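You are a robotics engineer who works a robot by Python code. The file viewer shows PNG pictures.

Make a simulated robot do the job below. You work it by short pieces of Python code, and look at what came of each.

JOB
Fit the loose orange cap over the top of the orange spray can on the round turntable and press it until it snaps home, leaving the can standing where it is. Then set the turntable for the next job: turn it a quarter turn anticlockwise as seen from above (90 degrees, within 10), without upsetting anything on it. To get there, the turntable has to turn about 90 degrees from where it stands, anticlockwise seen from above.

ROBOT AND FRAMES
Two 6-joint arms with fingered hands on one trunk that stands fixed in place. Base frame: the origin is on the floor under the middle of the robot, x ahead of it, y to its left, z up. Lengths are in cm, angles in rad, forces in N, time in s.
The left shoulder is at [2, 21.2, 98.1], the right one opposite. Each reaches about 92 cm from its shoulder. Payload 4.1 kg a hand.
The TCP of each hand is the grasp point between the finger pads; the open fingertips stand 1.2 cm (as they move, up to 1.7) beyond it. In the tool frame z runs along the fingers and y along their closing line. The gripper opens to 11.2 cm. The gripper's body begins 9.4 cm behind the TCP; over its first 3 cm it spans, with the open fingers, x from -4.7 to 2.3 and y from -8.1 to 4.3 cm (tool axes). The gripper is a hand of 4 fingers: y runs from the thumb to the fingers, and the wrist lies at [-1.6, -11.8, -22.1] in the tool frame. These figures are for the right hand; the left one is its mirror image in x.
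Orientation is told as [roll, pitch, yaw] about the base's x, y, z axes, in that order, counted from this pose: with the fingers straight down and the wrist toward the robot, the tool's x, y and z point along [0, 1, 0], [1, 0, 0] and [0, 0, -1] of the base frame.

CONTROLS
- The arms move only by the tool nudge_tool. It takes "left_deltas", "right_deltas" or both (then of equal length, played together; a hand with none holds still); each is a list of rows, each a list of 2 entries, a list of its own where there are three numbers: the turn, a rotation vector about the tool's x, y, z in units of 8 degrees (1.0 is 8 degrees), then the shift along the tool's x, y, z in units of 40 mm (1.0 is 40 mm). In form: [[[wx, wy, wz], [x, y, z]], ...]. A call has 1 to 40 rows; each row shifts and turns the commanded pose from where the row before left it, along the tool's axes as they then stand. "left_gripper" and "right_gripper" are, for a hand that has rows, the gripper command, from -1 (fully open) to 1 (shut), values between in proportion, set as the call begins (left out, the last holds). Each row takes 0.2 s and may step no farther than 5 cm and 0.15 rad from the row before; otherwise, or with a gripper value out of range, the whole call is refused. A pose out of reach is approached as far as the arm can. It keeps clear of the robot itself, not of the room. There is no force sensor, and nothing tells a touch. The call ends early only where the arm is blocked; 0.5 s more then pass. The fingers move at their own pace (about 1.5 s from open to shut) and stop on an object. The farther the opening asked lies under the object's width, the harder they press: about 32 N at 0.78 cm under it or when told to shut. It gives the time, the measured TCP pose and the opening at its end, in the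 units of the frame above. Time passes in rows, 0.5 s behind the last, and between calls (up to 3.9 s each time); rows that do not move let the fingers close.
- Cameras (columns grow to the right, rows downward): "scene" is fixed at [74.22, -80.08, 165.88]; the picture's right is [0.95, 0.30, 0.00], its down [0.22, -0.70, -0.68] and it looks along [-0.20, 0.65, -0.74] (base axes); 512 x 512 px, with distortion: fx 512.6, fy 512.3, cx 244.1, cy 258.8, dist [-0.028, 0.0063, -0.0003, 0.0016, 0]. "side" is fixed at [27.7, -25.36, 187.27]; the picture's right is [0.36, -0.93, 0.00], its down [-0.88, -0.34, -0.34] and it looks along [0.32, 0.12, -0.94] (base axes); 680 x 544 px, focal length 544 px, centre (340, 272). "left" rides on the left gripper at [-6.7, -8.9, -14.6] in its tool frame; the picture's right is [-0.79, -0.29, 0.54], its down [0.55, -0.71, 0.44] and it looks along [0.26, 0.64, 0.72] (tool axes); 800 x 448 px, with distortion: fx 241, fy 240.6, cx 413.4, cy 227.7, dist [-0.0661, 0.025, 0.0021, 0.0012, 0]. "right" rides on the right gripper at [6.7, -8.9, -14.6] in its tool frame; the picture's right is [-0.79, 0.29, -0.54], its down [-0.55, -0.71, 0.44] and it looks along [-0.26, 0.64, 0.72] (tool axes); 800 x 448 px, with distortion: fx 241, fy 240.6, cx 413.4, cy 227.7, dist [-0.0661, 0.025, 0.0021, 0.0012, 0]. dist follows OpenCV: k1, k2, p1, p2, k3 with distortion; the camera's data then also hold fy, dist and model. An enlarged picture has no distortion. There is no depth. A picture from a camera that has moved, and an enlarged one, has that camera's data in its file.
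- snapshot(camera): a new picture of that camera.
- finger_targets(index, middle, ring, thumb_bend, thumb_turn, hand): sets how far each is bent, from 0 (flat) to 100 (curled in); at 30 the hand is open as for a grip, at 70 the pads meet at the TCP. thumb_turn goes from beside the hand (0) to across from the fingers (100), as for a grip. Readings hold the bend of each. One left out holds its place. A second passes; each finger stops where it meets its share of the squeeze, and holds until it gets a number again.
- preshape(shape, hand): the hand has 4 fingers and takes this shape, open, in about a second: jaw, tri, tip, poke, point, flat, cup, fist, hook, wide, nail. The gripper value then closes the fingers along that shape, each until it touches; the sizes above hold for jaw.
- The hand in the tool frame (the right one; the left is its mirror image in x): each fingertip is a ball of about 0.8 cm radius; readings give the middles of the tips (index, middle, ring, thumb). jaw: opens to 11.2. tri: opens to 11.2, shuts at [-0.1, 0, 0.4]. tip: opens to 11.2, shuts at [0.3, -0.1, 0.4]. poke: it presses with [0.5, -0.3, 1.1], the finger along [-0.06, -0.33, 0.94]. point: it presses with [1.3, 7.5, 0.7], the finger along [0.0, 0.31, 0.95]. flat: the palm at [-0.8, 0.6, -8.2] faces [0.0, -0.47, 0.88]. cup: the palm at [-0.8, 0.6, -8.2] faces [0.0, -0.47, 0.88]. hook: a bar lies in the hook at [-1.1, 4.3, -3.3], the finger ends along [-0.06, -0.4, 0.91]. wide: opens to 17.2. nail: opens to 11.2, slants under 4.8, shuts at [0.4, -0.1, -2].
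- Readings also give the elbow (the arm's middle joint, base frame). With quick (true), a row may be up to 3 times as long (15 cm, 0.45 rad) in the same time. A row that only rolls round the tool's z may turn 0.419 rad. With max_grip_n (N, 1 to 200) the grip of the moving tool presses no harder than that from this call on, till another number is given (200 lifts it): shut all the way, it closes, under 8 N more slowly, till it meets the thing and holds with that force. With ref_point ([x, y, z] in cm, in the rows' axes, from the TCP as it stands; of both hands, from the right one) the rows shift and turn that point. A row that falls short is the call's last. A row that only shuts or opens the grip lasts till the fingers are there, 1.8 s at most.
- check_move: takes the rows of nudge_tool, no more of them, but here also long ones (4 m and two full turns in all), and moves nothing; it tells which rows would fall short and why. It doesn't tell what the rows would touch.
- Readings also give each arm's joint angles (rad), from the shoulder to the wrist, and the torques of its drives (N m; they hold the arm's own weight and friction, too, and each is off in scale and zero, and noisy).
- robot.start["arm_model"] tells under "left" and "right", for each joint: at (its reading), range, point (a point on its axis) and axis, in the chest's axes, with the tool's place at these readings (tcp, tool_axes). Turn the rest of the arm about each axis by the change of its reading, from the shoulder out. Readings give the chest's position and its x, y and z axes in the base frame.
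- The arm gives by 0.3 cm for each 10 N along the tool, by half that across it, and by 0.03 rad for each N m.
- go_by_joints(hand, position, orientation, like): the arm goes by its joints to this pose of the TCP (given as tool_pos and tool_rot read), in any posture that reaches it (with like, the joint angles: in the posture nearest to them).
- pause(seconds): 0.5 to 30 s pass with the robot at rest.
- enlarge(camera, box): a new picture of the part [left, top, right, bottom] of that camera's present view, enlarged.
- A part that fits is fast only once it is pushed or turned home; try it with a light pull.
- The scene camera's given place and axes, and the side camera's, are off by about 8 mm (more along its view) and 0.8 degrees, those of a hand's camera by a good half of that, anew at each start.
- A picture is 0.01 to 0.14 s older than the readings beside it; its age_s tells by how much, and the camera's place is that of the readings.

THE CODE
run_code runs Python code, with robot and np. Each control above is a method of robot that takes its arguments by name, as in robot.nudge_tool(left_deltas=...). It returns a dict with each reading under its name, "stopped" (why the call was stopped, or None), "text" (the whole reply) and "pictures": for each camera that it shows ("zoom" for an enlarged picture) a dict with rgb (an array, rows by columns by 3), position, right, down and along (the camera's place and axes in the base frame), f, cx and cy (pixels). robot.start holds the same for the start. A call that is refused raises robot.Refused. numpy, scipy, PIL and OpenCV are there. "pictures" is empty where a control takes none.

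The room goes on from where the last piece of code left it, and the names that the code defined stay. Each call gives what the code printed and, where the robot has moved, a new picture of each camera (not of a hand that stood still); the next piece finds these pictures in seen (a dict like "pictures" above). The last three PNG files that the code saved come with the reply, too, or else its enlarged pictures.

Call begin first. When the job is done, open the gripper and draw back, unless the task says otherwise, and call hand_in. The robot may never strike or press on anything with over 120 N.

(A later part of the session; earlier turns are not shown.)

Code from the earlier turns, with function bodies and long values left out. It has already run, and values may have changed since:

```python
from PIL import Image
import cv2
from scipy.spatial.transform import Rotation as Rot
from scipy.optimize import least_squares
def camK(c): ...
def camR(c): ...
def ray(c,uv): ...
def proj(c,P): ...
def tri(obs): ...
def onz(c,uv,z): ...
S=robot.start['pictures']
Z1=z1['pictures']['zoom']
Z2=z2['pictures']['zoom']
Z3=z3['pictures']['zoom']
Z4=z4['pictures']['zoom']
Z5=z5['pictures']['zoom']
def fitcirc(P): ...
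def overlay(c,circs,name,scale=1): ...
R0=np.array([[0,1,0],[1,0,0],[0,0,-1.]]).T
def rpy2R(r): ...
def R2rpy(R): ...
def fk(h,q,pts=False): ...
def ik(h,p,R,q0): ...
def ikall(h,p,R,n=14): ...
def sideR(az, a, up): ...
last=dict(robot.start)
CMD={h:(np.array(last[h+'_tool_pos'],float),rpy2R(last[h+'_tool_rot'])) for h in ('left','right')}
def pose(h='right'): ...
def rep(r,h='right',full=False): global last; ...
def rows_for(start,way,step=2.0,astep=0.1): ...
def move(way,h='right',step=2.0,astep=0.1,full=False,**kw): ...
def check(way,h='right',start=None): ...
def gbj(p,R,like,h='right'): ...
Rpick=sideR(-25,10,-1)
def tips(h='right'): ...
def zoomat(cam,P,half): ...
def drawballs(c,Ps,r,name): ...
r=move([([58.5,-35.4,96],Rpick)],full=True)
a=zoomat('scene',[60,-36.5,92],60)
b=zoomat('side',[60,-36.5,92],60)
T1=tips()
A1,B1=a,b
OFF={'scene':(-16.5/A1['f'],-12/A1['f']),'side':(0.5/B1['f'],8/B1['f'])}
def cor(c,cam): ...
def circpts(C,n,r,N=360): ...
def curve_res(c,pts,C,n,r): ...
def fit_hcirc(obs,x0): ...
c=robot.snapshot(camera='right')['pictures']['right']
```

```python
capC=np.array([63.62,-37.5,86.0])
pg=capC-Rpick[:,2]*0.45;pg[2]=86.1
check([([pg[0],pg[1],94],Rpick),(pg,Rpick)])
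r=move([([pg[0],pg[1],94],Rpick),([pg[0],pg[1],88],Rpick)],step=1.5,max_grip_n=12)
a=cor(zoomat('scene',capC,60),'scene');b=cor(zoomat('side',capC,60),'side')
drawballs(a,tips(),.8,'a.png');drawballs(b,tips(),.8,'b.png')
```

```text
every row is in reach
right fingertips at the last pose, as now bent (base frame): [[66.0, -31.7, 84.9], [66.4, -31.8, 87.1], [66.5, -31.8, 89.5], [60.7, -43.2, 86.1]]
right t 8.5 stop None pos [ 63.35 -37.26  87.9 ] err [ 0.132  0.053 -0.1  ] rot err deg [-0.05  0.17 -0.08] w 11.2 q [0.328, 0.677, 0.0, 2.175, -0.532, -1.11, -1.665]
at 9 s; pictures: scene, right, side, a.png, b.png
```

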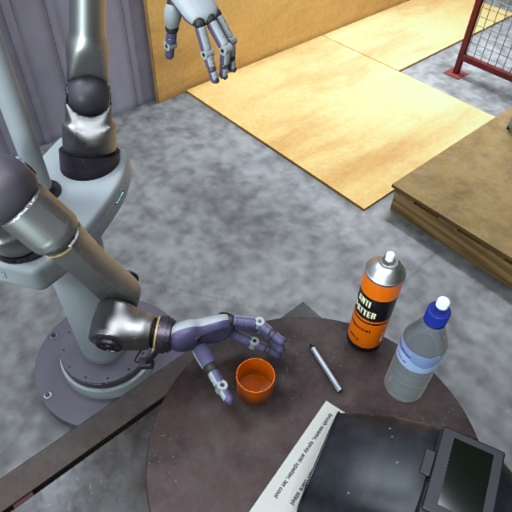

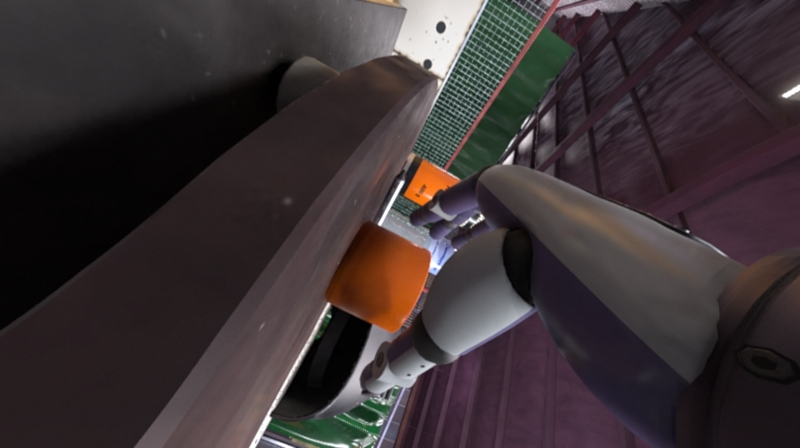

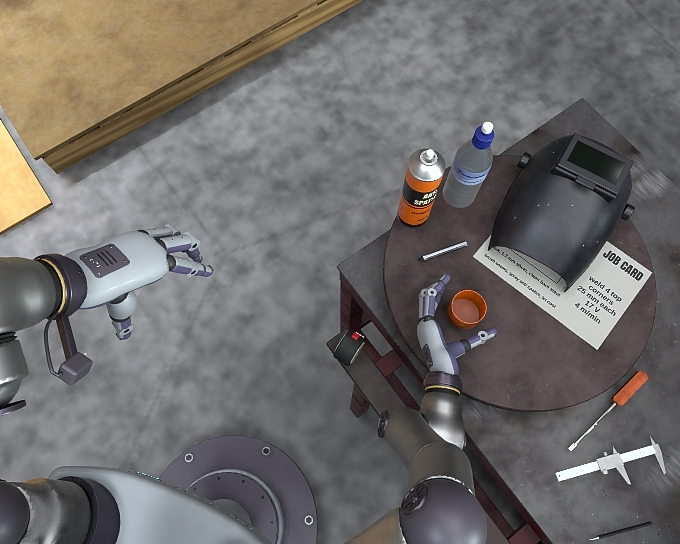

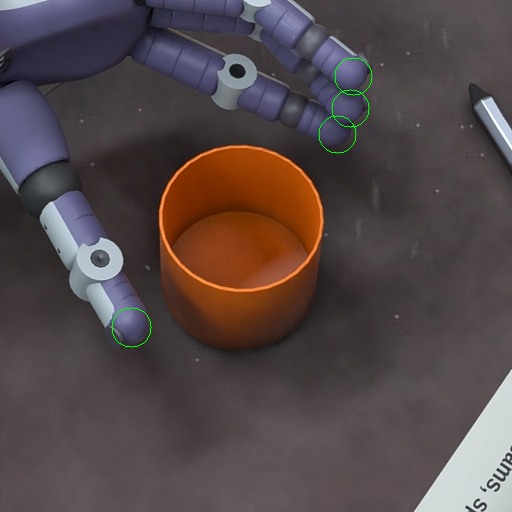

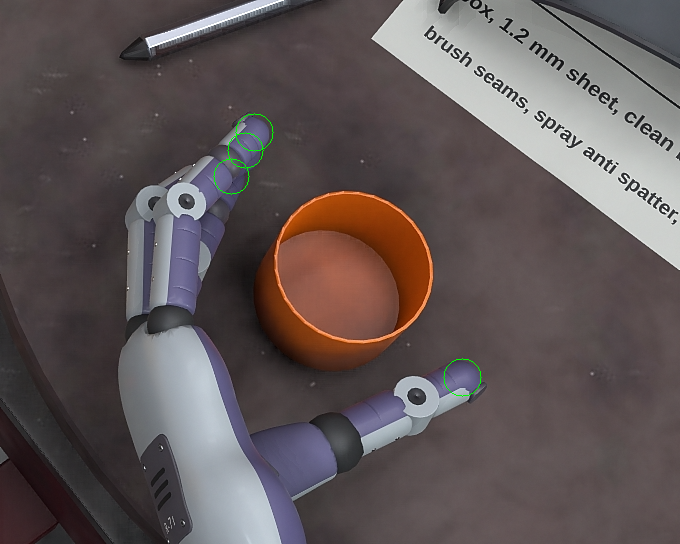

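```python
r=move([(pg,Rpick)],step=.7)
r=robot.finger_targets(index=40,middle=40,ring=28,thumb_bend=40,hand='right');rep(r,full=True)
print(tips(), (capC-pose()[0])@pose()[1])
a=cor(zoomat('scene',capC,60),'scene');b=cor(zoomat('side',capC,60),'side')
drawballs(a,tips(),.8,'a.png');drawballs(b,tips(),.8,'b.png')
```

```text
right t 9.4 stop None pos [ 63.25 -37.41  86.05] err [ 0.032 -0.097 -0.05 ] rot err deg [-0.05  0.17 -0.08] w 11.2 q [0.346, 0.724, 0.0, 2.166, -0.541, -1.143, -1.681]
right t 10.7 stop None pos [ 63.22 -37.41  86.08] err [ 0.002 -0.097 -0.02 ] rot err deg [-0.05  0.17 -0.08] w 10.72 q [0.346, 0.723, 0.0, 2.166, -0.541, -1.143, -1.682]
  bend [26.0, 40.0, 28.0, 40.0, 97.0] tips [[1.3, 6.93, 0.06], [-1.1, 5.13, 0.36], [-3.31, 6.73, -0.05], [0.24, -5.26, 0.35]] tau [-4.13, -12.68, -0.36, -2.8, -0.57, -1.29, 0.15]
[[ 66.003 -31.064  84.776]
 [ 65.892 -32.994  87.089]
 [ 66.559 -31.535  89.334]
 [ 61.264 -42.303  85.793]] [0.008 0.088 0.408]
at 11 s; pictures: scene, right, side, a.png, b.png
```

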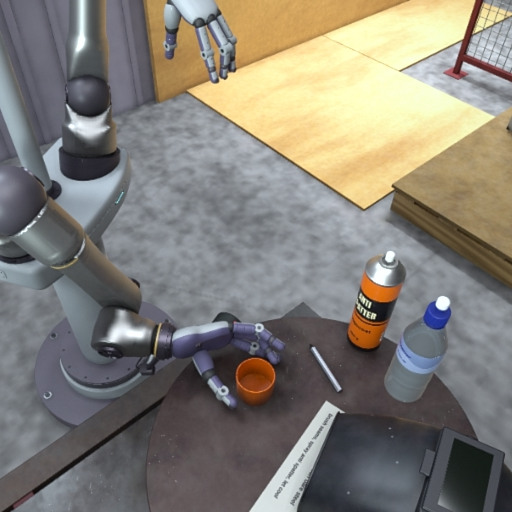

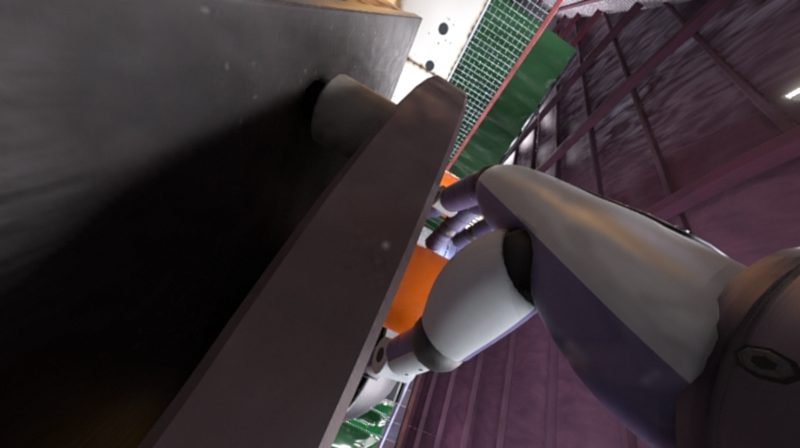

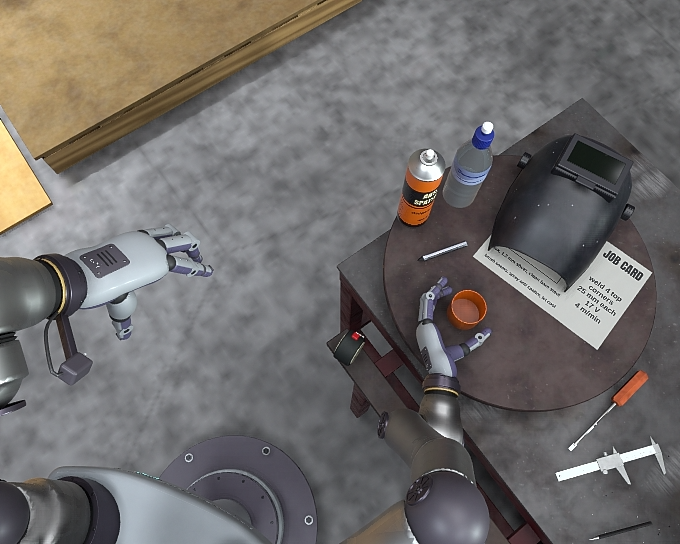

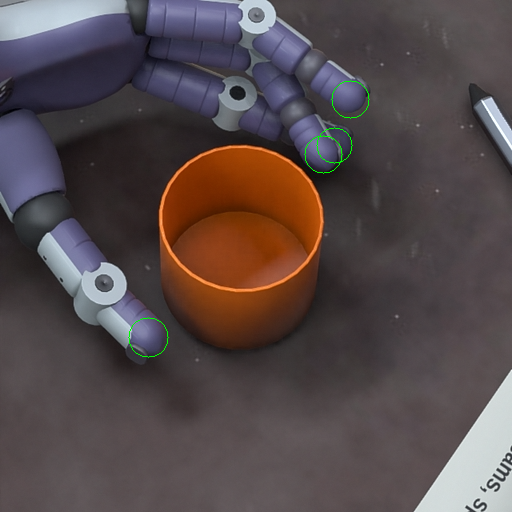

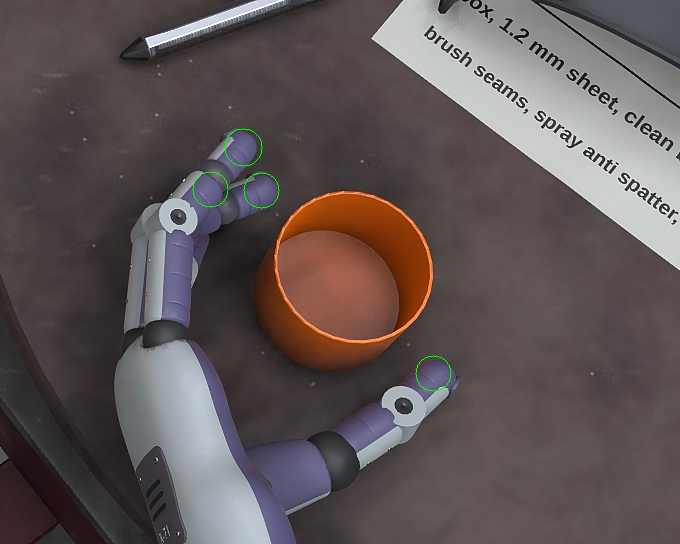

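```python
r=robot.pause(seconds=1.0);rep(r,full=True)
r=robot.finger_targets(index=40,hand='right');rep(r,full=True)
```

```text
right t 11.7 stop None pos [ 63.22 -37.41  86.08] err [ 0.002 -0.097 -0.02 ] rot err deg [-0.05  0.17 -0.08] w 10.53 q [0.346, 0.723, 0.0, 2.166, -0.541, -1.143, -1.682]
  bend [26.0, 40.0, 28.0, 43.0, 97.0] tips [[1.3, 6.93, 0.06], [-1.1, 5.13, 0.36], [-3.31, 6.73, -0.05], [0.35, -5.13, 0.3]] tau [-4.29, -12.48, -0.25, -2.91, -0.6, -1.27, 0.18]
right t 12.9 stop None pos [ 63.22 -37.41  86.08] err [ 0.002 -0.097 -0.02 ] rot err deg [-0.05  0.17 -0.08] w 9.66 q [0.346, 0.723, 0.0, 2.166, -0.541, -1.143, -1.682]
  bend [33.0, 40.0, 28.0, 40.0, 97.0] tips [[1.19, 6.04, 0.35], [-1.1, 5.13, 0.36], [-3.31, 6.73, -0.05], [0.23, -5.07, 0.31]] tau [-4.2, -12.44, -0.15, -2.94, -0.59, -1.31, 0.15]
at 13 s; pictures: scene, right, side
```

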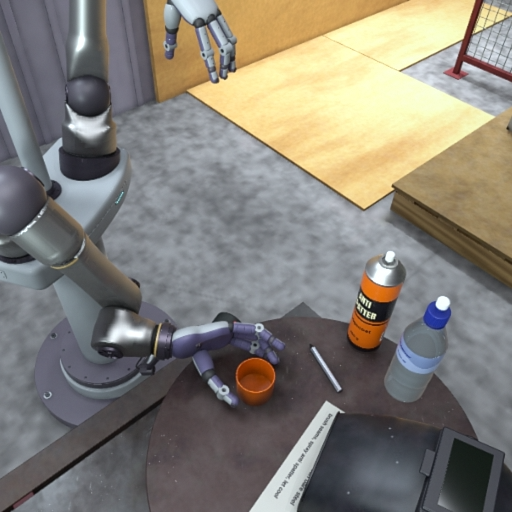

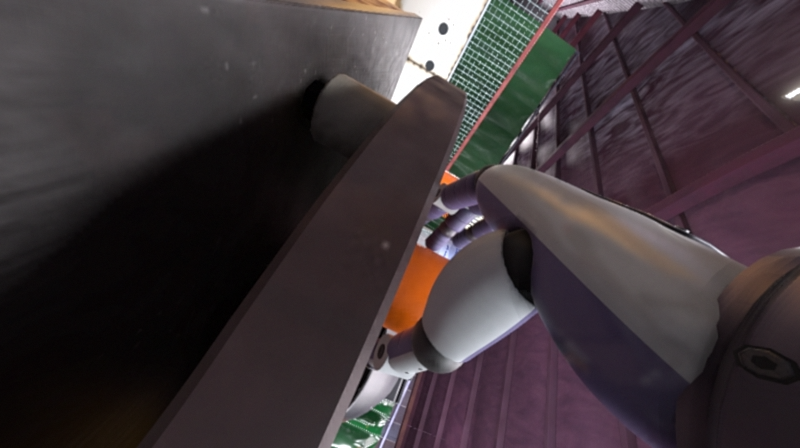

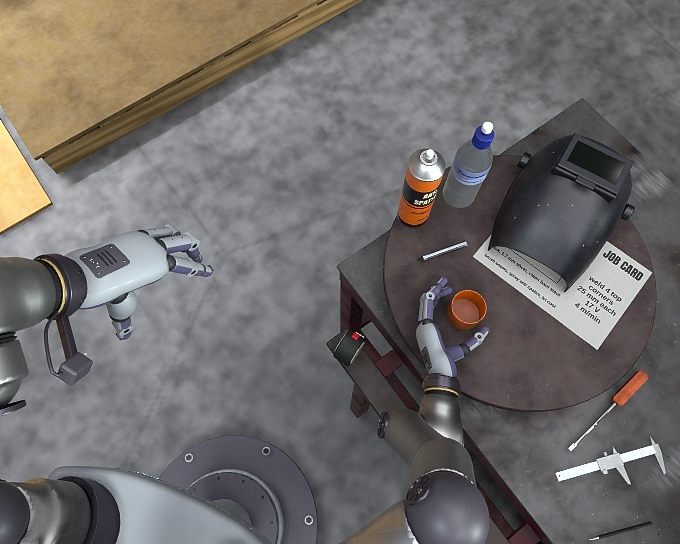

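```python
c=zoomat('left',[60,-35,86],38);drawballs(c,tips(),.8,'c.png')
a=cor(zoomat('scene',[58,-36,86],45),'scene');b=cor(zoomat('side',[58,-36,86],48),'side')
drawballs(a,tips(),.8,'a.png');drawballs(b,tips(),.8,'b.png')
print(r['text'])
```

```text
clock: 12.9
left_tool_pos: [39.08, 3.31, 120.29]
left_tool_rot: [0.0, 0.0, -0.398]
left_width: 11.16
left_shape: jaw
left_bend: [30.0, 30.0, 30.0, 30.0, 97.0]
left_fingertips: [[-1.14, 6.27, 0.4], [1.14, 6.45, 0.31], [3.42, 6.43, 0.02], [-0.07, -6.43, 0.14]]
left_joint angles: [-0.916, 0.126, 0.0, 1.646, -0.56, 1.1, 0.604]
left_joint torques: [-3.05, -5.91, 1.38, -7.39, -1.3, -0.77, 0.15]
left_elbow: [7.06, 27.38, 134.7]
right_tool_pos: [63.22, -37.41, 86.08]
right_tool_rot: [-1.394, 0.002, 1.133]
right_width: 9.66
right_shape: fingers
right_bend: [33.0, 40.0, 28.0, 40.0, 97.0]
right_fingertips: [[1.19, 6.04, 0.35], [-1.1, 5.13, 0.36], [-3.31, 6.73, -0.05], [0.23, -5.07, 0.31]]
right_joint angles: [0.346, 0.723, 0.0, 2.166, -0.541, -1.143, -1.682]
right_joint torques: [-4.2, -12.44, -0.15, -2.94, -0.59, -1.31, 0.15]
right_elbow: [27.53, -38.51, 118.87]
chest position: [-0.05, 0.1, 98.0]
chest axes: [[1.0, 0.0, 0.0], [0.0, 1.0, 0.0], [0.0, 0.0, 1.0]]
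at 13 s; pictures: c.png, a.png, b.png
```

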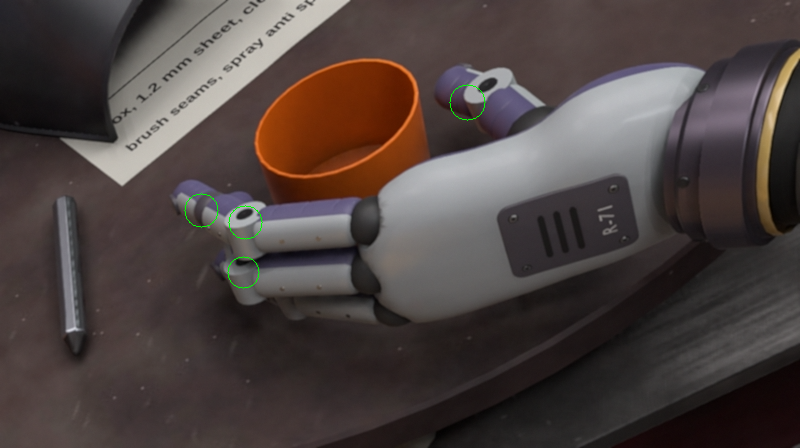

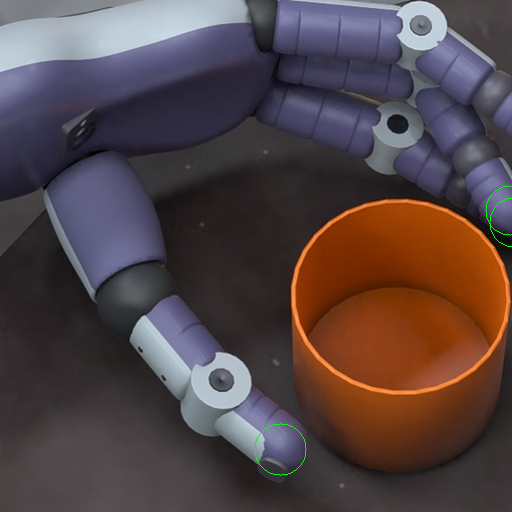

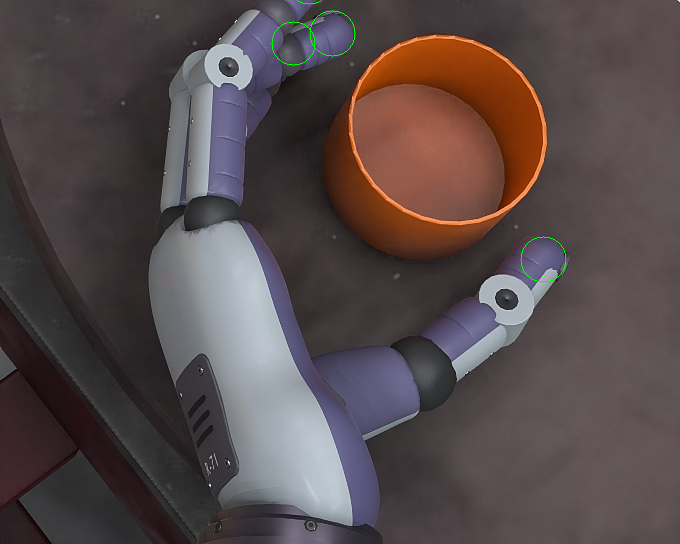

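```python
r=move([(pg+[0,0,1.5],Rpick)],step=.75,full=True)
r=robot.finger_targets(index=40,hand='right');rep(r,full=True)
r=robot.pause(seconds=1.0);rep(r,full=True)
r=robot.finger_targets(index=30,middle=30,thumb_bend=30,hand='right');rep(r,full=True)
r=robot.finger_targets(index=40,middle=40,thumb_bend=40,hand='right');rep(r,full=True)
r=robot.pause(seconds=1.0);rep(r,full=True)
```

```text
right t 13.8 stop None pos [ 63.22 -37.37  87.72] err [ 0.002 -0.057  0.12 ] rot err deg [-0.05  0.17 -0.08] w 9.19 q [0.332, 0.682, 0.0, 2.175, -0.534, -1.114, -1.667]
  bend [36.0, 40.0, 28.0, 40.0, 97.0] tips [[1.08, 5.54, 0.44], [-1.1, 5.13, 0.36], [-3.31, 6.73, -0.05], [0.23, -5.07, 0.31]] tau [-4.11, -12.19, 0.08, -3.07, -0.58, -1.37, 0.13]
right t 14.7 stop None pos [ 63.22 -37.38  87.69] err [ 0.002 -0.067  0.09 ] rot err deg [-0.05  0.17 -0.08] w 8.55 q [0.332, 0.682, 0.0, 2.173, -0.534, -1.114, -1.667]
  bend [40.0, 40.0, 28.0, 40.0, 97.0] tips [[1.17, 4.88, 0.43], [-1.1, 5.13, 0.36], [-3.31, 6.73, -0.05], [0.23, -5.07, 0.31]] tau [-4.28, -12.24, -0.2, -3.47, -0.54, -1.27, 0.13]
right t 15.7 stop None pos [ 63.22 -37.38  87.7 ] err [ 0.002 -0.067  0.1  ] rot err deg [-0.05  0.17 -0.08] w 8.55 q [0.332, 0.682, 0.0, 2.173, -0.534, -1.114, -1.667]
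  bend [40.0, 40.0, 28.0, 40.0, 97.0] tips [[1.17, 4.88, 0.43], [-1.1, 5.13, 0.36], [-3.31, 6.73, -0.05], [0.23, -5.07, 0.31]] tau [-4.28, -12.44, -0.22, -3.21, -0.58, -1.32, 0.14]
right t 17.0 stop None pos [ 63.22 -37.38  87.7 ] err [ 0.002 -0.067  0.1  ] rot err deg [-0.05  0.17 -0.08] w 9.78 q [0.332, 0.682, 0.0, 2.173, -0.534, -1.114, -1.667]
  bend [40.0, 30.0, 28.0, 30.0, 97.0] tips [[0.98, 4.77, 0.63], [-1.09, 6.4, 0.5], [-3.31, 6.73, -0.05], [0.05, -6.44, 0.23]] tau [-4.19, -12.41, -0.16, -2.99, -0.58, -1.31, 0.15]
right t 18.3 stop None pos [ 63.22 -37.38  87.7 ] err [ 0.002 -0.067  0.1  ] rot err deg [-0.05  0.17 -0.08] w 8.71 q [0.332, 0.682, 0.0, 2.173, -0.534, -1.114, -1.667]
  bend [40.0, 40.0, 28.0, 39.0, 97.0] tips [[1.11, 4.95, 0.52], [-1.08, 5.0, 0.37], [-3.31, 6.73, -0.05], [0.3, -5.22, 0.31]] tau [-4.23, -12.41, 0.18, -3.17, -0.59, -1.3, 0.13]
right t 19.3 stop None pos [ 63.22 -37.38  87.7 ] err [ 0.002 -0.067  0.1  ] rot err deg [-0.05  0.17 -0.08] w 8.6 q [0.332, 0.682, 0.0, 2.173, -0.534, -1.114, -1.667]
  bend [40.0, 40.0, 28.0, 40.0, 97.0] tips [[1.11, 4.95, 0.52], [-1.08, 5.0, 0.37], [-3.31, 6.73, -0.05], [0.29, -5.14, 0.28]] tau [-4.13, -12.38, 0.02, -3.16, -0.6, -1.31, 0.18]
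at 19 s; pictures: scene, right, side
```

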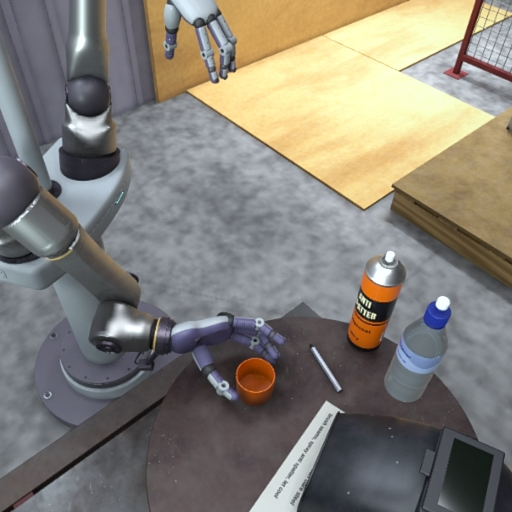

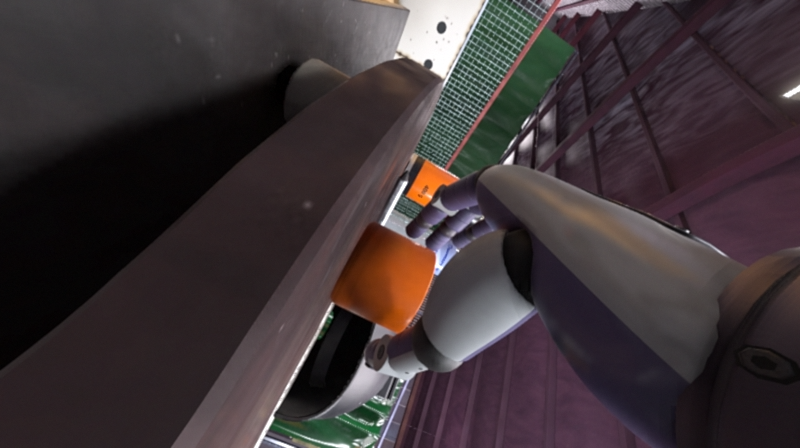

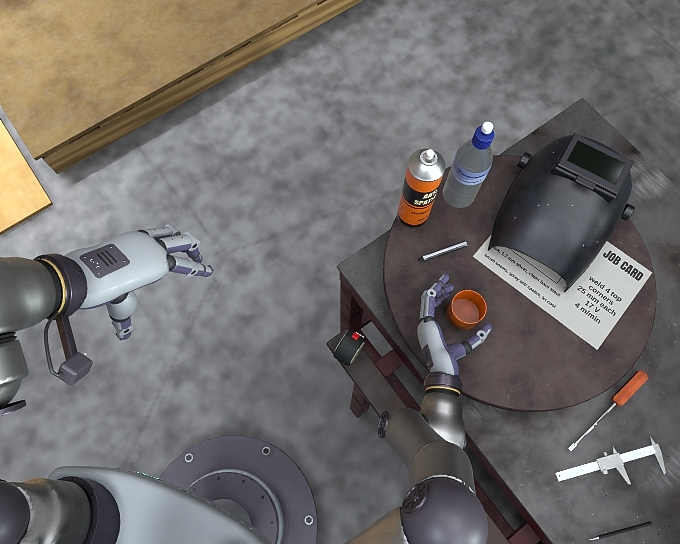

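```python
pg2=pg+Rpick[:,2]*0.15;pg2[2]=86.05
r=move([(pg2,Rpick)],step=.75,full=True,max_grip_n=18)
r=robot.finger_targets(index=62,middle=62,thumb_bend=62,hand='right');rep(r,full=True)
r=robot.pause(seconds=1.0);rep(r,full=True)
a=cor(zoomat('scene',capC,45),'scene');b=cor(zoomat('side',capC,46),'side')
drawballs(a,tips(),.8,'a.png');drawballs(b,tips(),.8,'b.png')
print(tips(), (capC-pose()[0])@pose()[1])
```

```text
right t 20.1 stop None pos [ 63.4  -37.53  86.15] err [ 0.048 -0.155  0.1  ] rot err deg [-0.05  0.17 -0.08] w 8.6 q [0.344, 0.723, 0.0, 2.162, -0.541, -1.14, -1.679]
  bend [40.0, 40.0, 28.0, 40.0, 97.0] tips [[1.11, 4.95, 0.52], [-1.08, 5.0, 0.37], [-3.31, 6.73, -0.05], [0.29, -5.14, 0.28]] tau [-4.07, -12.97, 0.07, -3.3, -0.7, -1.27, 0.17]
right t 21.2 stop None pos [ 63.32 -37.36  86.25] err [-0.032  0.015  0.2  ] rot err deg [-0.12  0.14 -0.2 ] w 6.57 q [0.344, 0.721, 0.0, 2.162, -0.541, -1.14, -1.679]
  bend [44.0, 43.0, 28.0, 37.0, 98.0] tips [[1.06, 4.37, 0.53], [-1.16, 4.53, 0.78], [-3.31, 6.73, -0.05], [0.4, -3.7, 0.62]] tau [-4.18, -11.74, -0.08, -2.52, -0.6, -1.11, 0.23]
right t 22.2 stop None pos [ 63.31 -37.35  86.23] err [-0.042  0.025  0.18 ] rot err deg [-0.12  0.14 -0.2 ] w 6.57 q [0.344, 0.721, 0.0, 2.162, -0.541, -1.14, -1.679]
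  bend [44.0, 43.0, 28.0, 37.0, 98.0] tips [[1.06, 4.37, 0.53], [-1.16, 4.53, 0.78], [-3.31, 6.73, -0.05], [0.36, -3.72, 0.55]] tau [-4.1, -11.89, -0.17, -2.65, -0.59, -0.99, 0.21]
[[ 65.474 -33.542  85.081]
 [ 66.118 -33.662  87.222]
 [ 66.659 -31.477  89.478]
 [ 62.159 -40.921  85.791]] [ 0.166 -0.003  0.379]
at 22 s; pictures: scene, right, side, a.png, b.png
```

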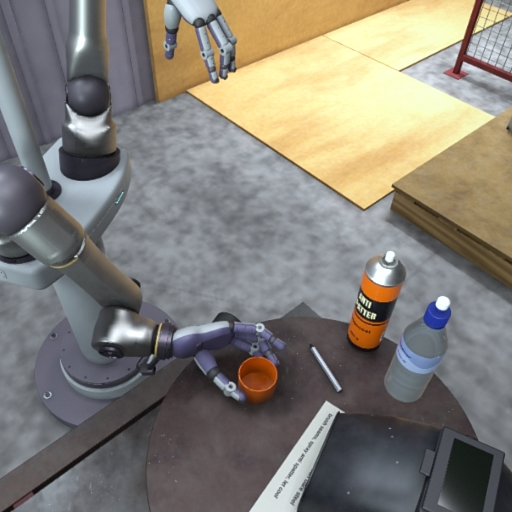

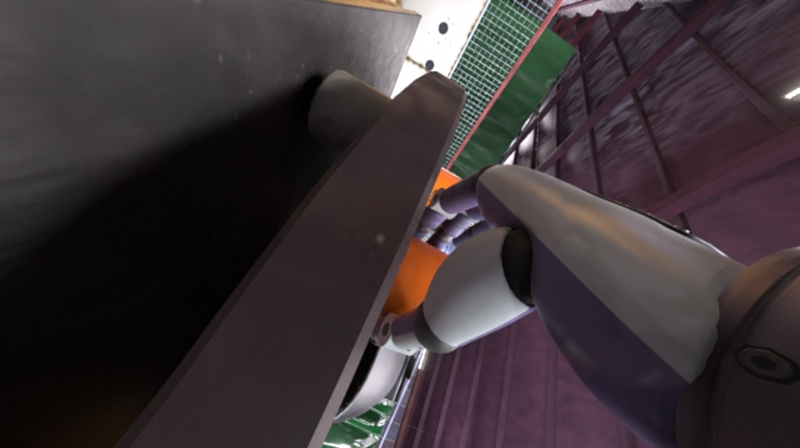

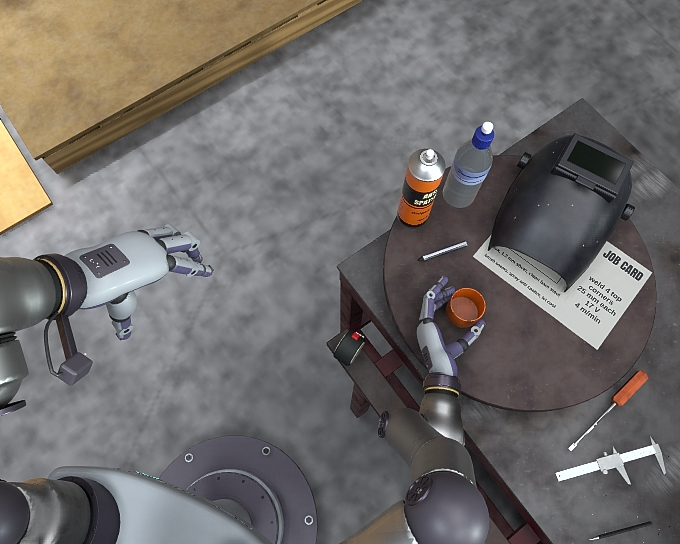

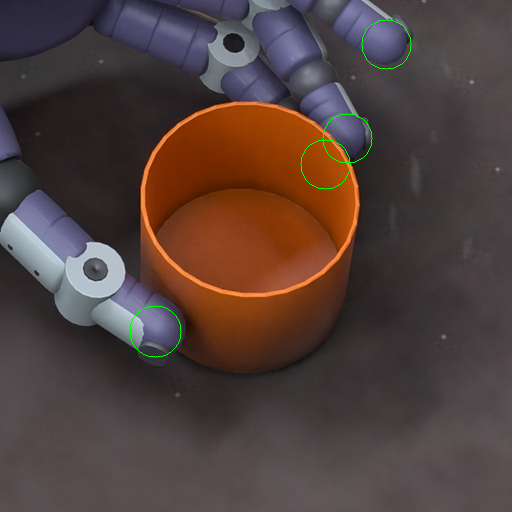

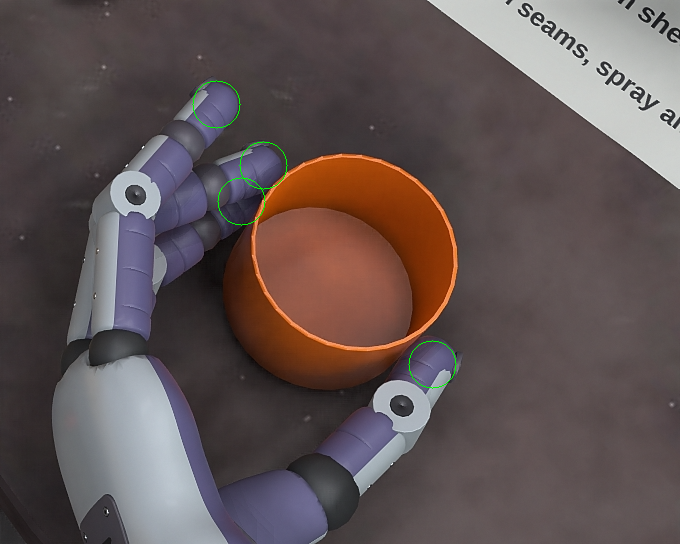

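```python
r=move([(pg2+[0,0,3],Rpick)],step=.75,full=True)
r=move([([60,-35,106],Rpick)],step=1.5,full=True)
p,R=pose()
A2=cor(zoomat('scene',p,45),'scene');B2=cor(zoomat('side',p,46),'side')
drawballs(A2,tips(),.8,'a.png');drawballs(B2,tips(),.8,'b.png')
```

```text
right t 23.3 stop None pos [ 63.34 -37.48  89.06] err [-0.012 -0.105  0.01 ] rot err deg [-0.    0.27 -0.08] w 6.57 q [0.319, 0.651, 0.0, 2.175, -0.529, -1.084, -1.653]
  bend [44.0, 43.0, 28.0, 37.0, 98.0] tips [[1.06, 4.37, 0.53], [-1.16, 4.53, 0.78], [-3.31, 6.73, -0.05], [0.38, -3.68, 0.59]] tau [-4.26, -12.2, -0.22, -3.56, -0.7, -1.27, 0.17]
right t 26.2 stop None pos [ 59.86 -34.87 106.1 ] err [-0.14  0.13  0.1 ] rot err deg [-0.    0.27 -0.08] w 6.57 q [0.115, 0.218, 0.0, 2.225, -0.417, -0.702, -1.545]
  bend [44.0, 43.0, 28.0, 37.0, 98.0] tips [[1.06, 4.37, 0.53], [-1.16, 4.53, 0.78], [-3.31, 6.73, -0.05], [0.38, -3.68, 0.59]] tau [-2.67, -8.67, -0.08, -5.33, -0.79, -1.31, 0.21]
at 26 s; pictures: scene, right, side, a.png, b.png
```

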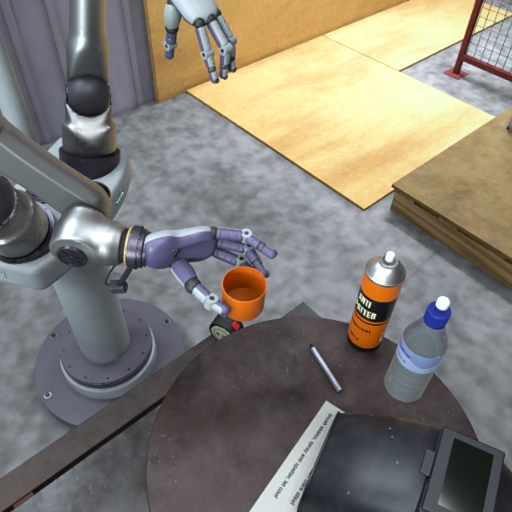

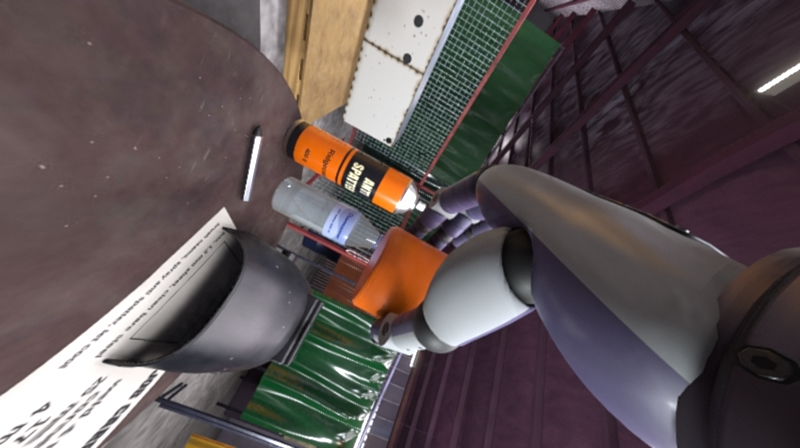

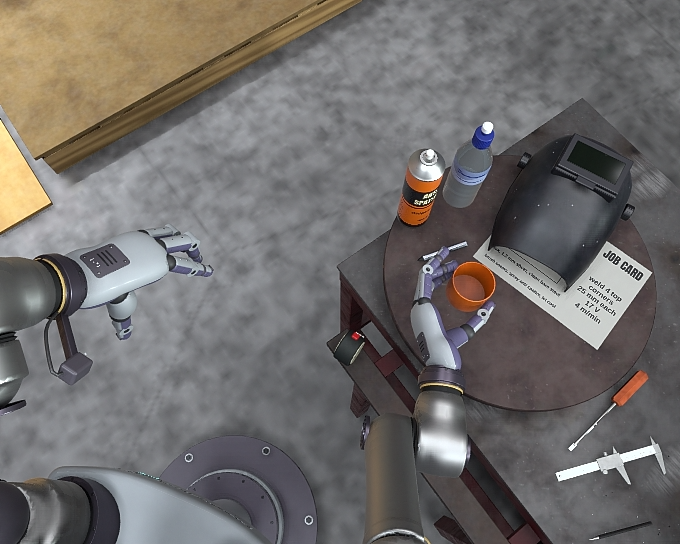

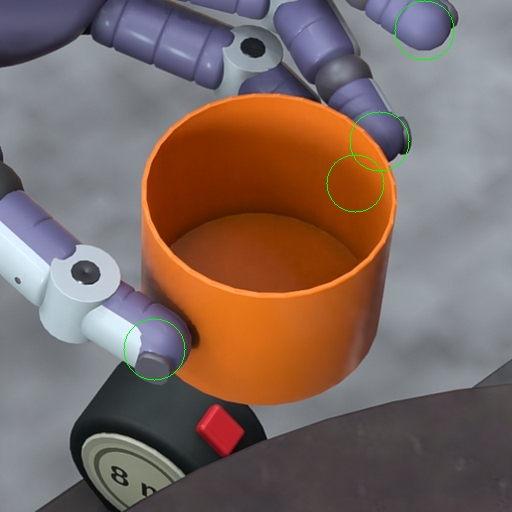

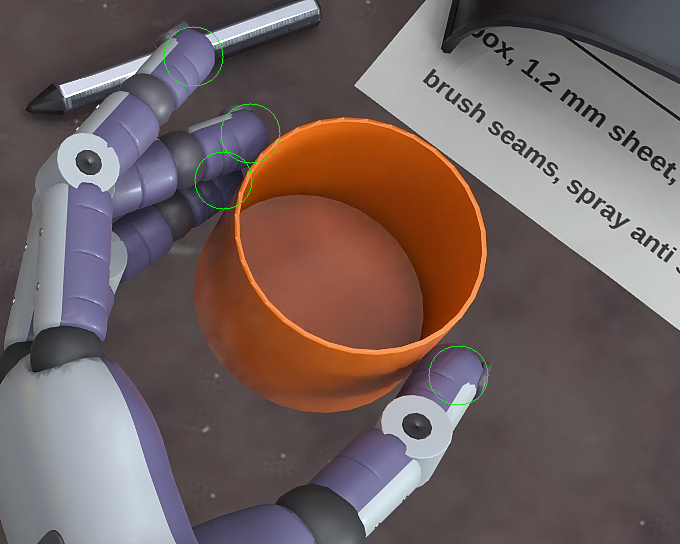

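```python
RC,HC=3.29,5.2
def fit_cap(obs,C0,n0):
    # obs: (cam, pts, depth from rim along n, radius); n points from rim to closed end
    n0=np.array(n0,float);u=np.cross(n0,[1,0,0.]);u/=np.linalg.norm(u);v=np.cross(n0,u)
    def nn(x):
        n=n0+x[3]*u+x[4]*v;return n/np.linalg.norm(n)
    def f(x):
        n=nn(x);return np.concatenate([curve_res(c,p,x[:3]+d*n,n,r) for c,p,d,r in obs])
    s=least_squares(f,np.r_[C0,0,0],diff_step=None);return s.x[:3],nn(s.x),s.fun.round(2)
obs=[(A2,[(141,198),(175,126),(268,93),(360,127),(397,198),(360,271),(268,298),(180,271)],0,RC),
     (A2,[(190,245),(215,224),(268,212),(320,224),(355,256)],5.07,3.125),
     (A2,[(205,386),(265,404),(325,391),(365,357)],HC,RC),
     (B2,[(234,225),(265,150),(350,117),(440,146),(488,252),(455,329),(378,356),(275,316)],0,RC),
     (B2,[(250,208),(300,194),(360,211),(405,257),(423,320)],5.07,3.125),
     (B2,[(194,295),(215,356),(265,397),(325,412),(370,403)],HC,RC)]
C,n,res=fit_cap(obs,p+[0,0,2.2],[0,0,-1]);print(C,n,res)
rimT=(C-p)@R;nT=n@R;print('rim in tool',rimT,'n in tool',nT)
def placeR(az):
    Rr=sideR(az,-10,1);w=Rr@nT;ax=np.cross(w,[0,0,1.]);return Rot.from_rotvec(ax/np.linalg.norm(ax)*np.arcsin(np.linalg.norm(ax))).as_matrix()@Rr
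canS=np.array([80.5,-21.2,103.1])
for az in (0,10,20,30):
    Rp=placeR(az)
    for dz in (8,0):
        pp=canS+[0,0,dz]-Rp@rimT
        q,e=ik('right',pp,Rp,[-0.2,1.1,0,1.2,0.5,-1.2,1.0]);print(az,dz,pp,q,round(e,2))
```

```text
[ 60.581 -34.605 108.196] [-0.036  0.033 -0.999] [-0.05 -0.08 -0.02 -0.02  0.04  0.07  0.01  0.05 -0.3  -0.12  0.01  0.05 -0.05 -0.32 -0.2  -0.16 -0.13  0.04 -0.01 -0.02  0.1   0.03  0.11  0.05
  0.06 -0.13 -0.09 -0.1  -0.13 -0.01 -0.09 -0.06 -0.09 -0.04  0.  ]
rim in tool [-2.16   0.542  0.159] n in tool [0.991 0.017 0.132]
0 8 [ 80.056 -20.623 113.21 ] [-0.323  0.977  0.     0.988  0.968 -1.139  0.416] 0.0
0 0 [ 80.056 -20.623 105.21 ] [-0.285  1.082  0.     1.06   0.884 -1.218  0.59 ] 0.0
10 8 [ 79.963 -20.708 113.21 ] [-0.282  0.884  0.     1.168  0.818 -1.006  0.58 ] 0.0
10 0 [ 79.963 -20.708 105.21 ] [-0.242  0.996  0.     1.241  0.711 -1.117  0.754] 0.0
20 8 [ 79.886 -20.809 113.21 ] [-0.231  0.816  0.     1.293  0.619 -0.876  0.761] 0.0
20 0 [ 79.886 -20.809 105.21 ] [-0.188  0.933  0.     1.37   0.499 -1.023  0.923] 0.0
30 8 [ 79.827 -20.922 113.21 ] [-0.17   0.774  0.     1.375  0.357 -0.766  0.986] 0.0
30 0 [ 79.827 -20.922 105.21 ] [-0.123  0.891  0.     1.453  0.245 -0.943  1.109] 0.0
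at 26 s; pictures: none, as the robot has not moved
```

```python
Rp=placeR(15)
q0,_=ik('right',CMD['right'][0],CMD['right'][1],last['right_joint angles'])
q1,e=ik('right',[67,-24,114],Rp,[-0.2,0.6,0,1.7,0.6,-0.9,0.8]);print(q1,e)
way=[]
for s in np.linspace(0,1,13)[1:]:
    pp,RR,P=fk('right',q0+(q1-q0)*s,True);way.append((pp,RR));print(pp.round(0),(pp+RR@[6.7,-8.9,-14.6]).round(0),(RR@nT).round(2))
check(way)
r=move(way,step=2,astep=0.09,full=True)
```

```text
[-0.28   0.535  0.     1.855  0.64  -1.19   0.871] 6.935983028837445e-13
[ 61. -34. 106.] [ 43. -33. 102.] [-0.02  0.29 -0.96]
[ 62. -33. 106.] [ 44. -30. 103.] [ 0.    0.53 -0.85]
[ 63. -32. 107.] [ 45. -28. 104.] [ 0.04  0.73 -0.68]
[ 64. -31. 107.] [ 46. -25. 105.] [ 0.08  0.88 -0.47]
[ 65. -29. 108.] [ 48. -23. 107.] [ 0.12  0.97 -0.23]
[ 65. -28. 109.] [ 49. -21. 109.] [0.15 0.99 0.03]
[ 66. -27. 110.] [ 49. -20. 112.] [0.18 0.94 0.29]
[ 67. -26. 111.] [ 50. -19. 114.] [0.18 0.83 0.52]
[ 67. -25. 112.] [ 50. -19. 116.] [0.16 0.67 0.72]
[ 67. -25. 113.] [ 50. -19. 117.] [0.13 0.47 0.88]
[ 67. -24. 113.] [ 50. -19. 118.] [0.07 0.24 0.97]
[ 67. -24. 114.] [ 50. -19. 119.] [0. 0. 1.]
every row is in reach
right fingertips at the last pose, as now bent (base frame): [[68.5, -28.1, 115.2], [69.0, -28.1, 113.1], [69.1, -30.4, 110.8], [66.5, -20.3, 114.4]]
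right t 33.7 stop None pos [ 66.93 -23.98 114.07] err [-0.07  0.02  0.07] rot err deg [ 0.02  0.14 -0.02] w 6.57 q [-0.283, 0.532, 0.0, 1.857, 0.644, -1.19, 0.869]
  bend [44.0, 43.0, 28.0, 37.0, 98.0] tips [[1.06, 4.37, 0.53], [-1.16, 4.53, 0.78], [-3.31, 6.73, -0.05], [0.38, -3.68, 0.59]] tau [-4.46, -9.91, -0.12, -5.25, -1.45, -1.02, -0.04]
at 34 s; pictures: scene, right, side
```

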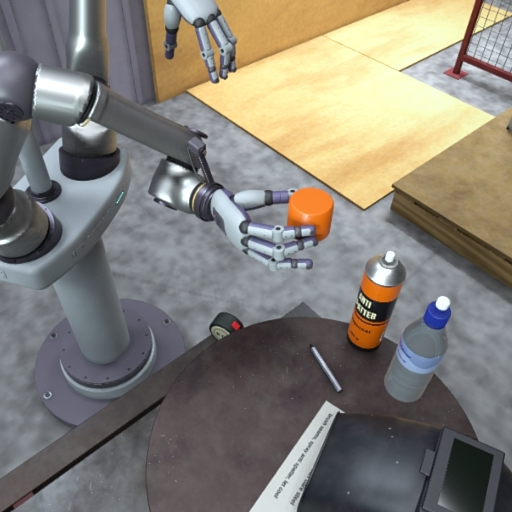

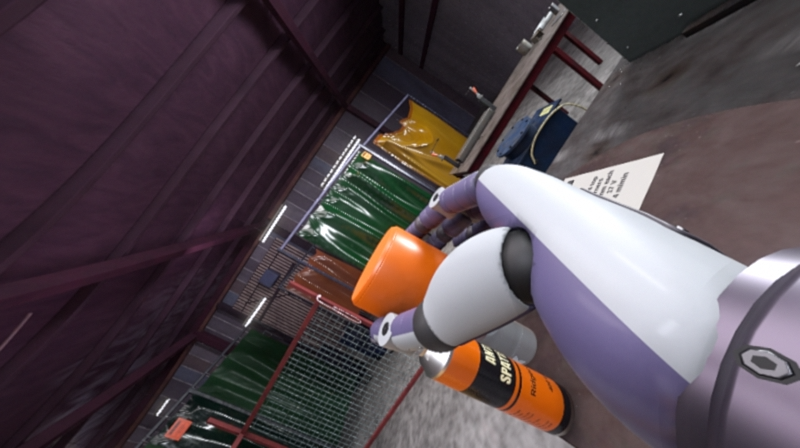

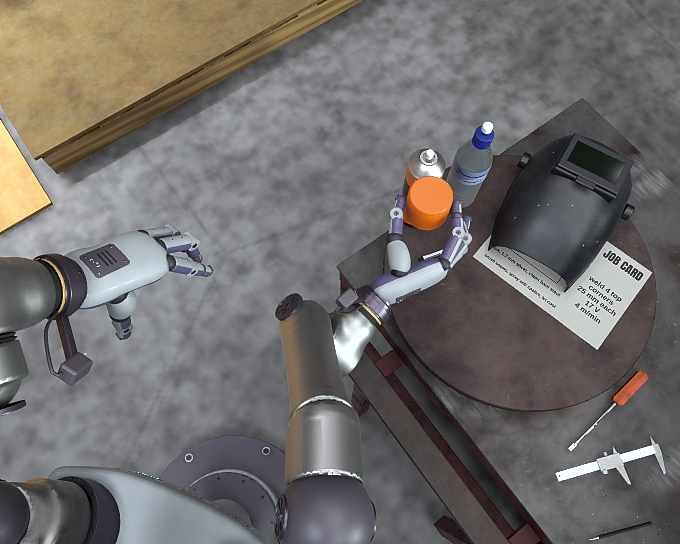

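```python
RL=Rot.from_euler('z',-0.9).as_matrix()@Rot.from_euler('y',-0.55).as_matrix()@R0
camL=np.array([56,20,106.])
pL=camL-RL@np.array([-6.7,-8.9,-14.6])
qL,e=ik('left',pL,RL,last['left_joint angles']);print(pL,qL,e,fk('left',qL,True)[2].round(0))
Rc=rpy2R(robot.start['left_tool_rot']);cl=dict(S['left'])
def camat(h,p,R):
    c=dict(S[h]);p0=np.array(robot.start[h+'_tool_pos']);Rs=rpy2R(robot.start[h+'_tool_rot'])
    c['position']=p+R@Rs.T@(c['position']-p0)
    for k in('right','down','along'): c[k]=R@Rs.T@c[k]
    return c
print(proj(camat('left',pL,RL),[canS,canS+[0,0,10]]))
check([(pL,RL)],'left')
```

```text
[70.708 12.244 98.205] [ 0.1    0.765  0.     1.449 -1.83  -0.688  1.022] 7.0735756391178434e-12 [[  2.  16.  83.]
 [  2.  21.  98.]
 [ 10.  25. 105.]
 [ 30.  32. 120.]
 [ 40.  32. 117.]
 [ 59.  30. 111.]
 [ 63.  25. 108.]]
[[462.993 122.149]
 [430.427  73.122]]
every row is in reach
left fingertips at the last pose, as now bent (base frame): [[73.3, 7.2, 101.2], [75.1, 8.5, 101.3], [76.8, 10.1, 101.6], [67.4, 16.5, 94.7]]
at 34 s; pictures: scene, side
```

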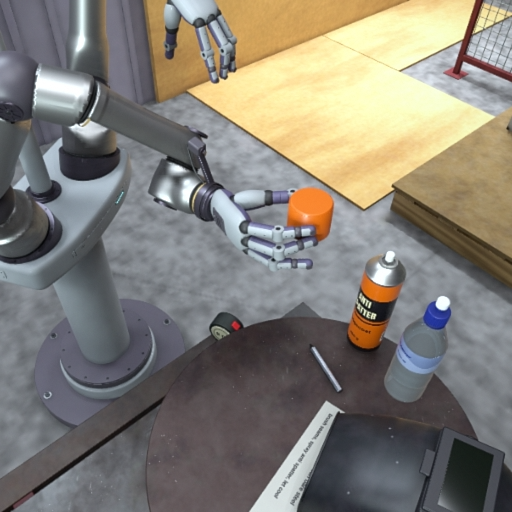

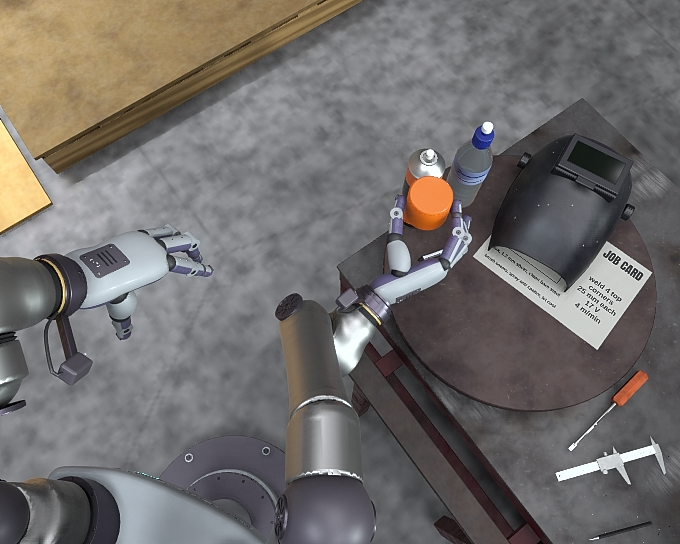

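```python
camL=np.array([57,13,105.])
pL=camL-RL@np.array([-6.7,-8.9,-14.6])
sols=ikall('left',pL,RL,12)
qc=np.array(last['left_joint angles'])
sols.sort(key=lambda q:np.abs(q-qc).sum());print(sols)
qL=sols[0]
for s in np.linspace(0,1,6): print(fk('left',qc+(qL-qc)*s)[0].round(0),end=' ')
r=gbj(pL,RL,qL,'left')
pp=canS+[0,0,7.0]-Rp@rimT
r=move([([pp[0],pp[1],114],Rp),(pp,Rp)],step=1.5)
def look(P,hs=(45,46,40)):
    return cor(zoomat('scene',P,hs[0]),'scene'),cor(zoomat('side',P,hs[1]),'side'),zoomat('left',P,hs[2])
A3,B3,C3=look(canS+[0,0,5.5],(48,48,55))
```

```text
[array([-0.024,  0.825,  0.   ,  1.45 , -1.697, -0.582,  0.953]), array([-0.105,  0.875,  0.   ,  0.983,  0.904,  0.682, -1.481])]
[ 39.   3. 120.] [ 52.   3. 120.] [ 62.   3. 118.] [ 69.   3. 114.] [ 73.   4. 106.] [72.  5. 97.] left t 36.4 stop None pos [71.59  5.25 97.17] err [-0.118  0.006 -0.035] rot err deg [-0.05  0.15  0.08] w 11.17 q [-0.023, 0.826, 0.0, 1.45, -1.696, -0.583, 0.953]
right t 38.9 stop None pos [ 79.82 -20.75 112.04] err [-0.102  0.007 -0.17 ] rot err deg [ 0.02  0.14 -0.02] w 6.57 q [-0.253, 0.86, 0.0, 1.255, 0.71, -0.96, 0.693]
at 39 s; pictures: scene, right, left, side, 065_zoom.png, 066_zoom.png, 068_zoom.png
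```

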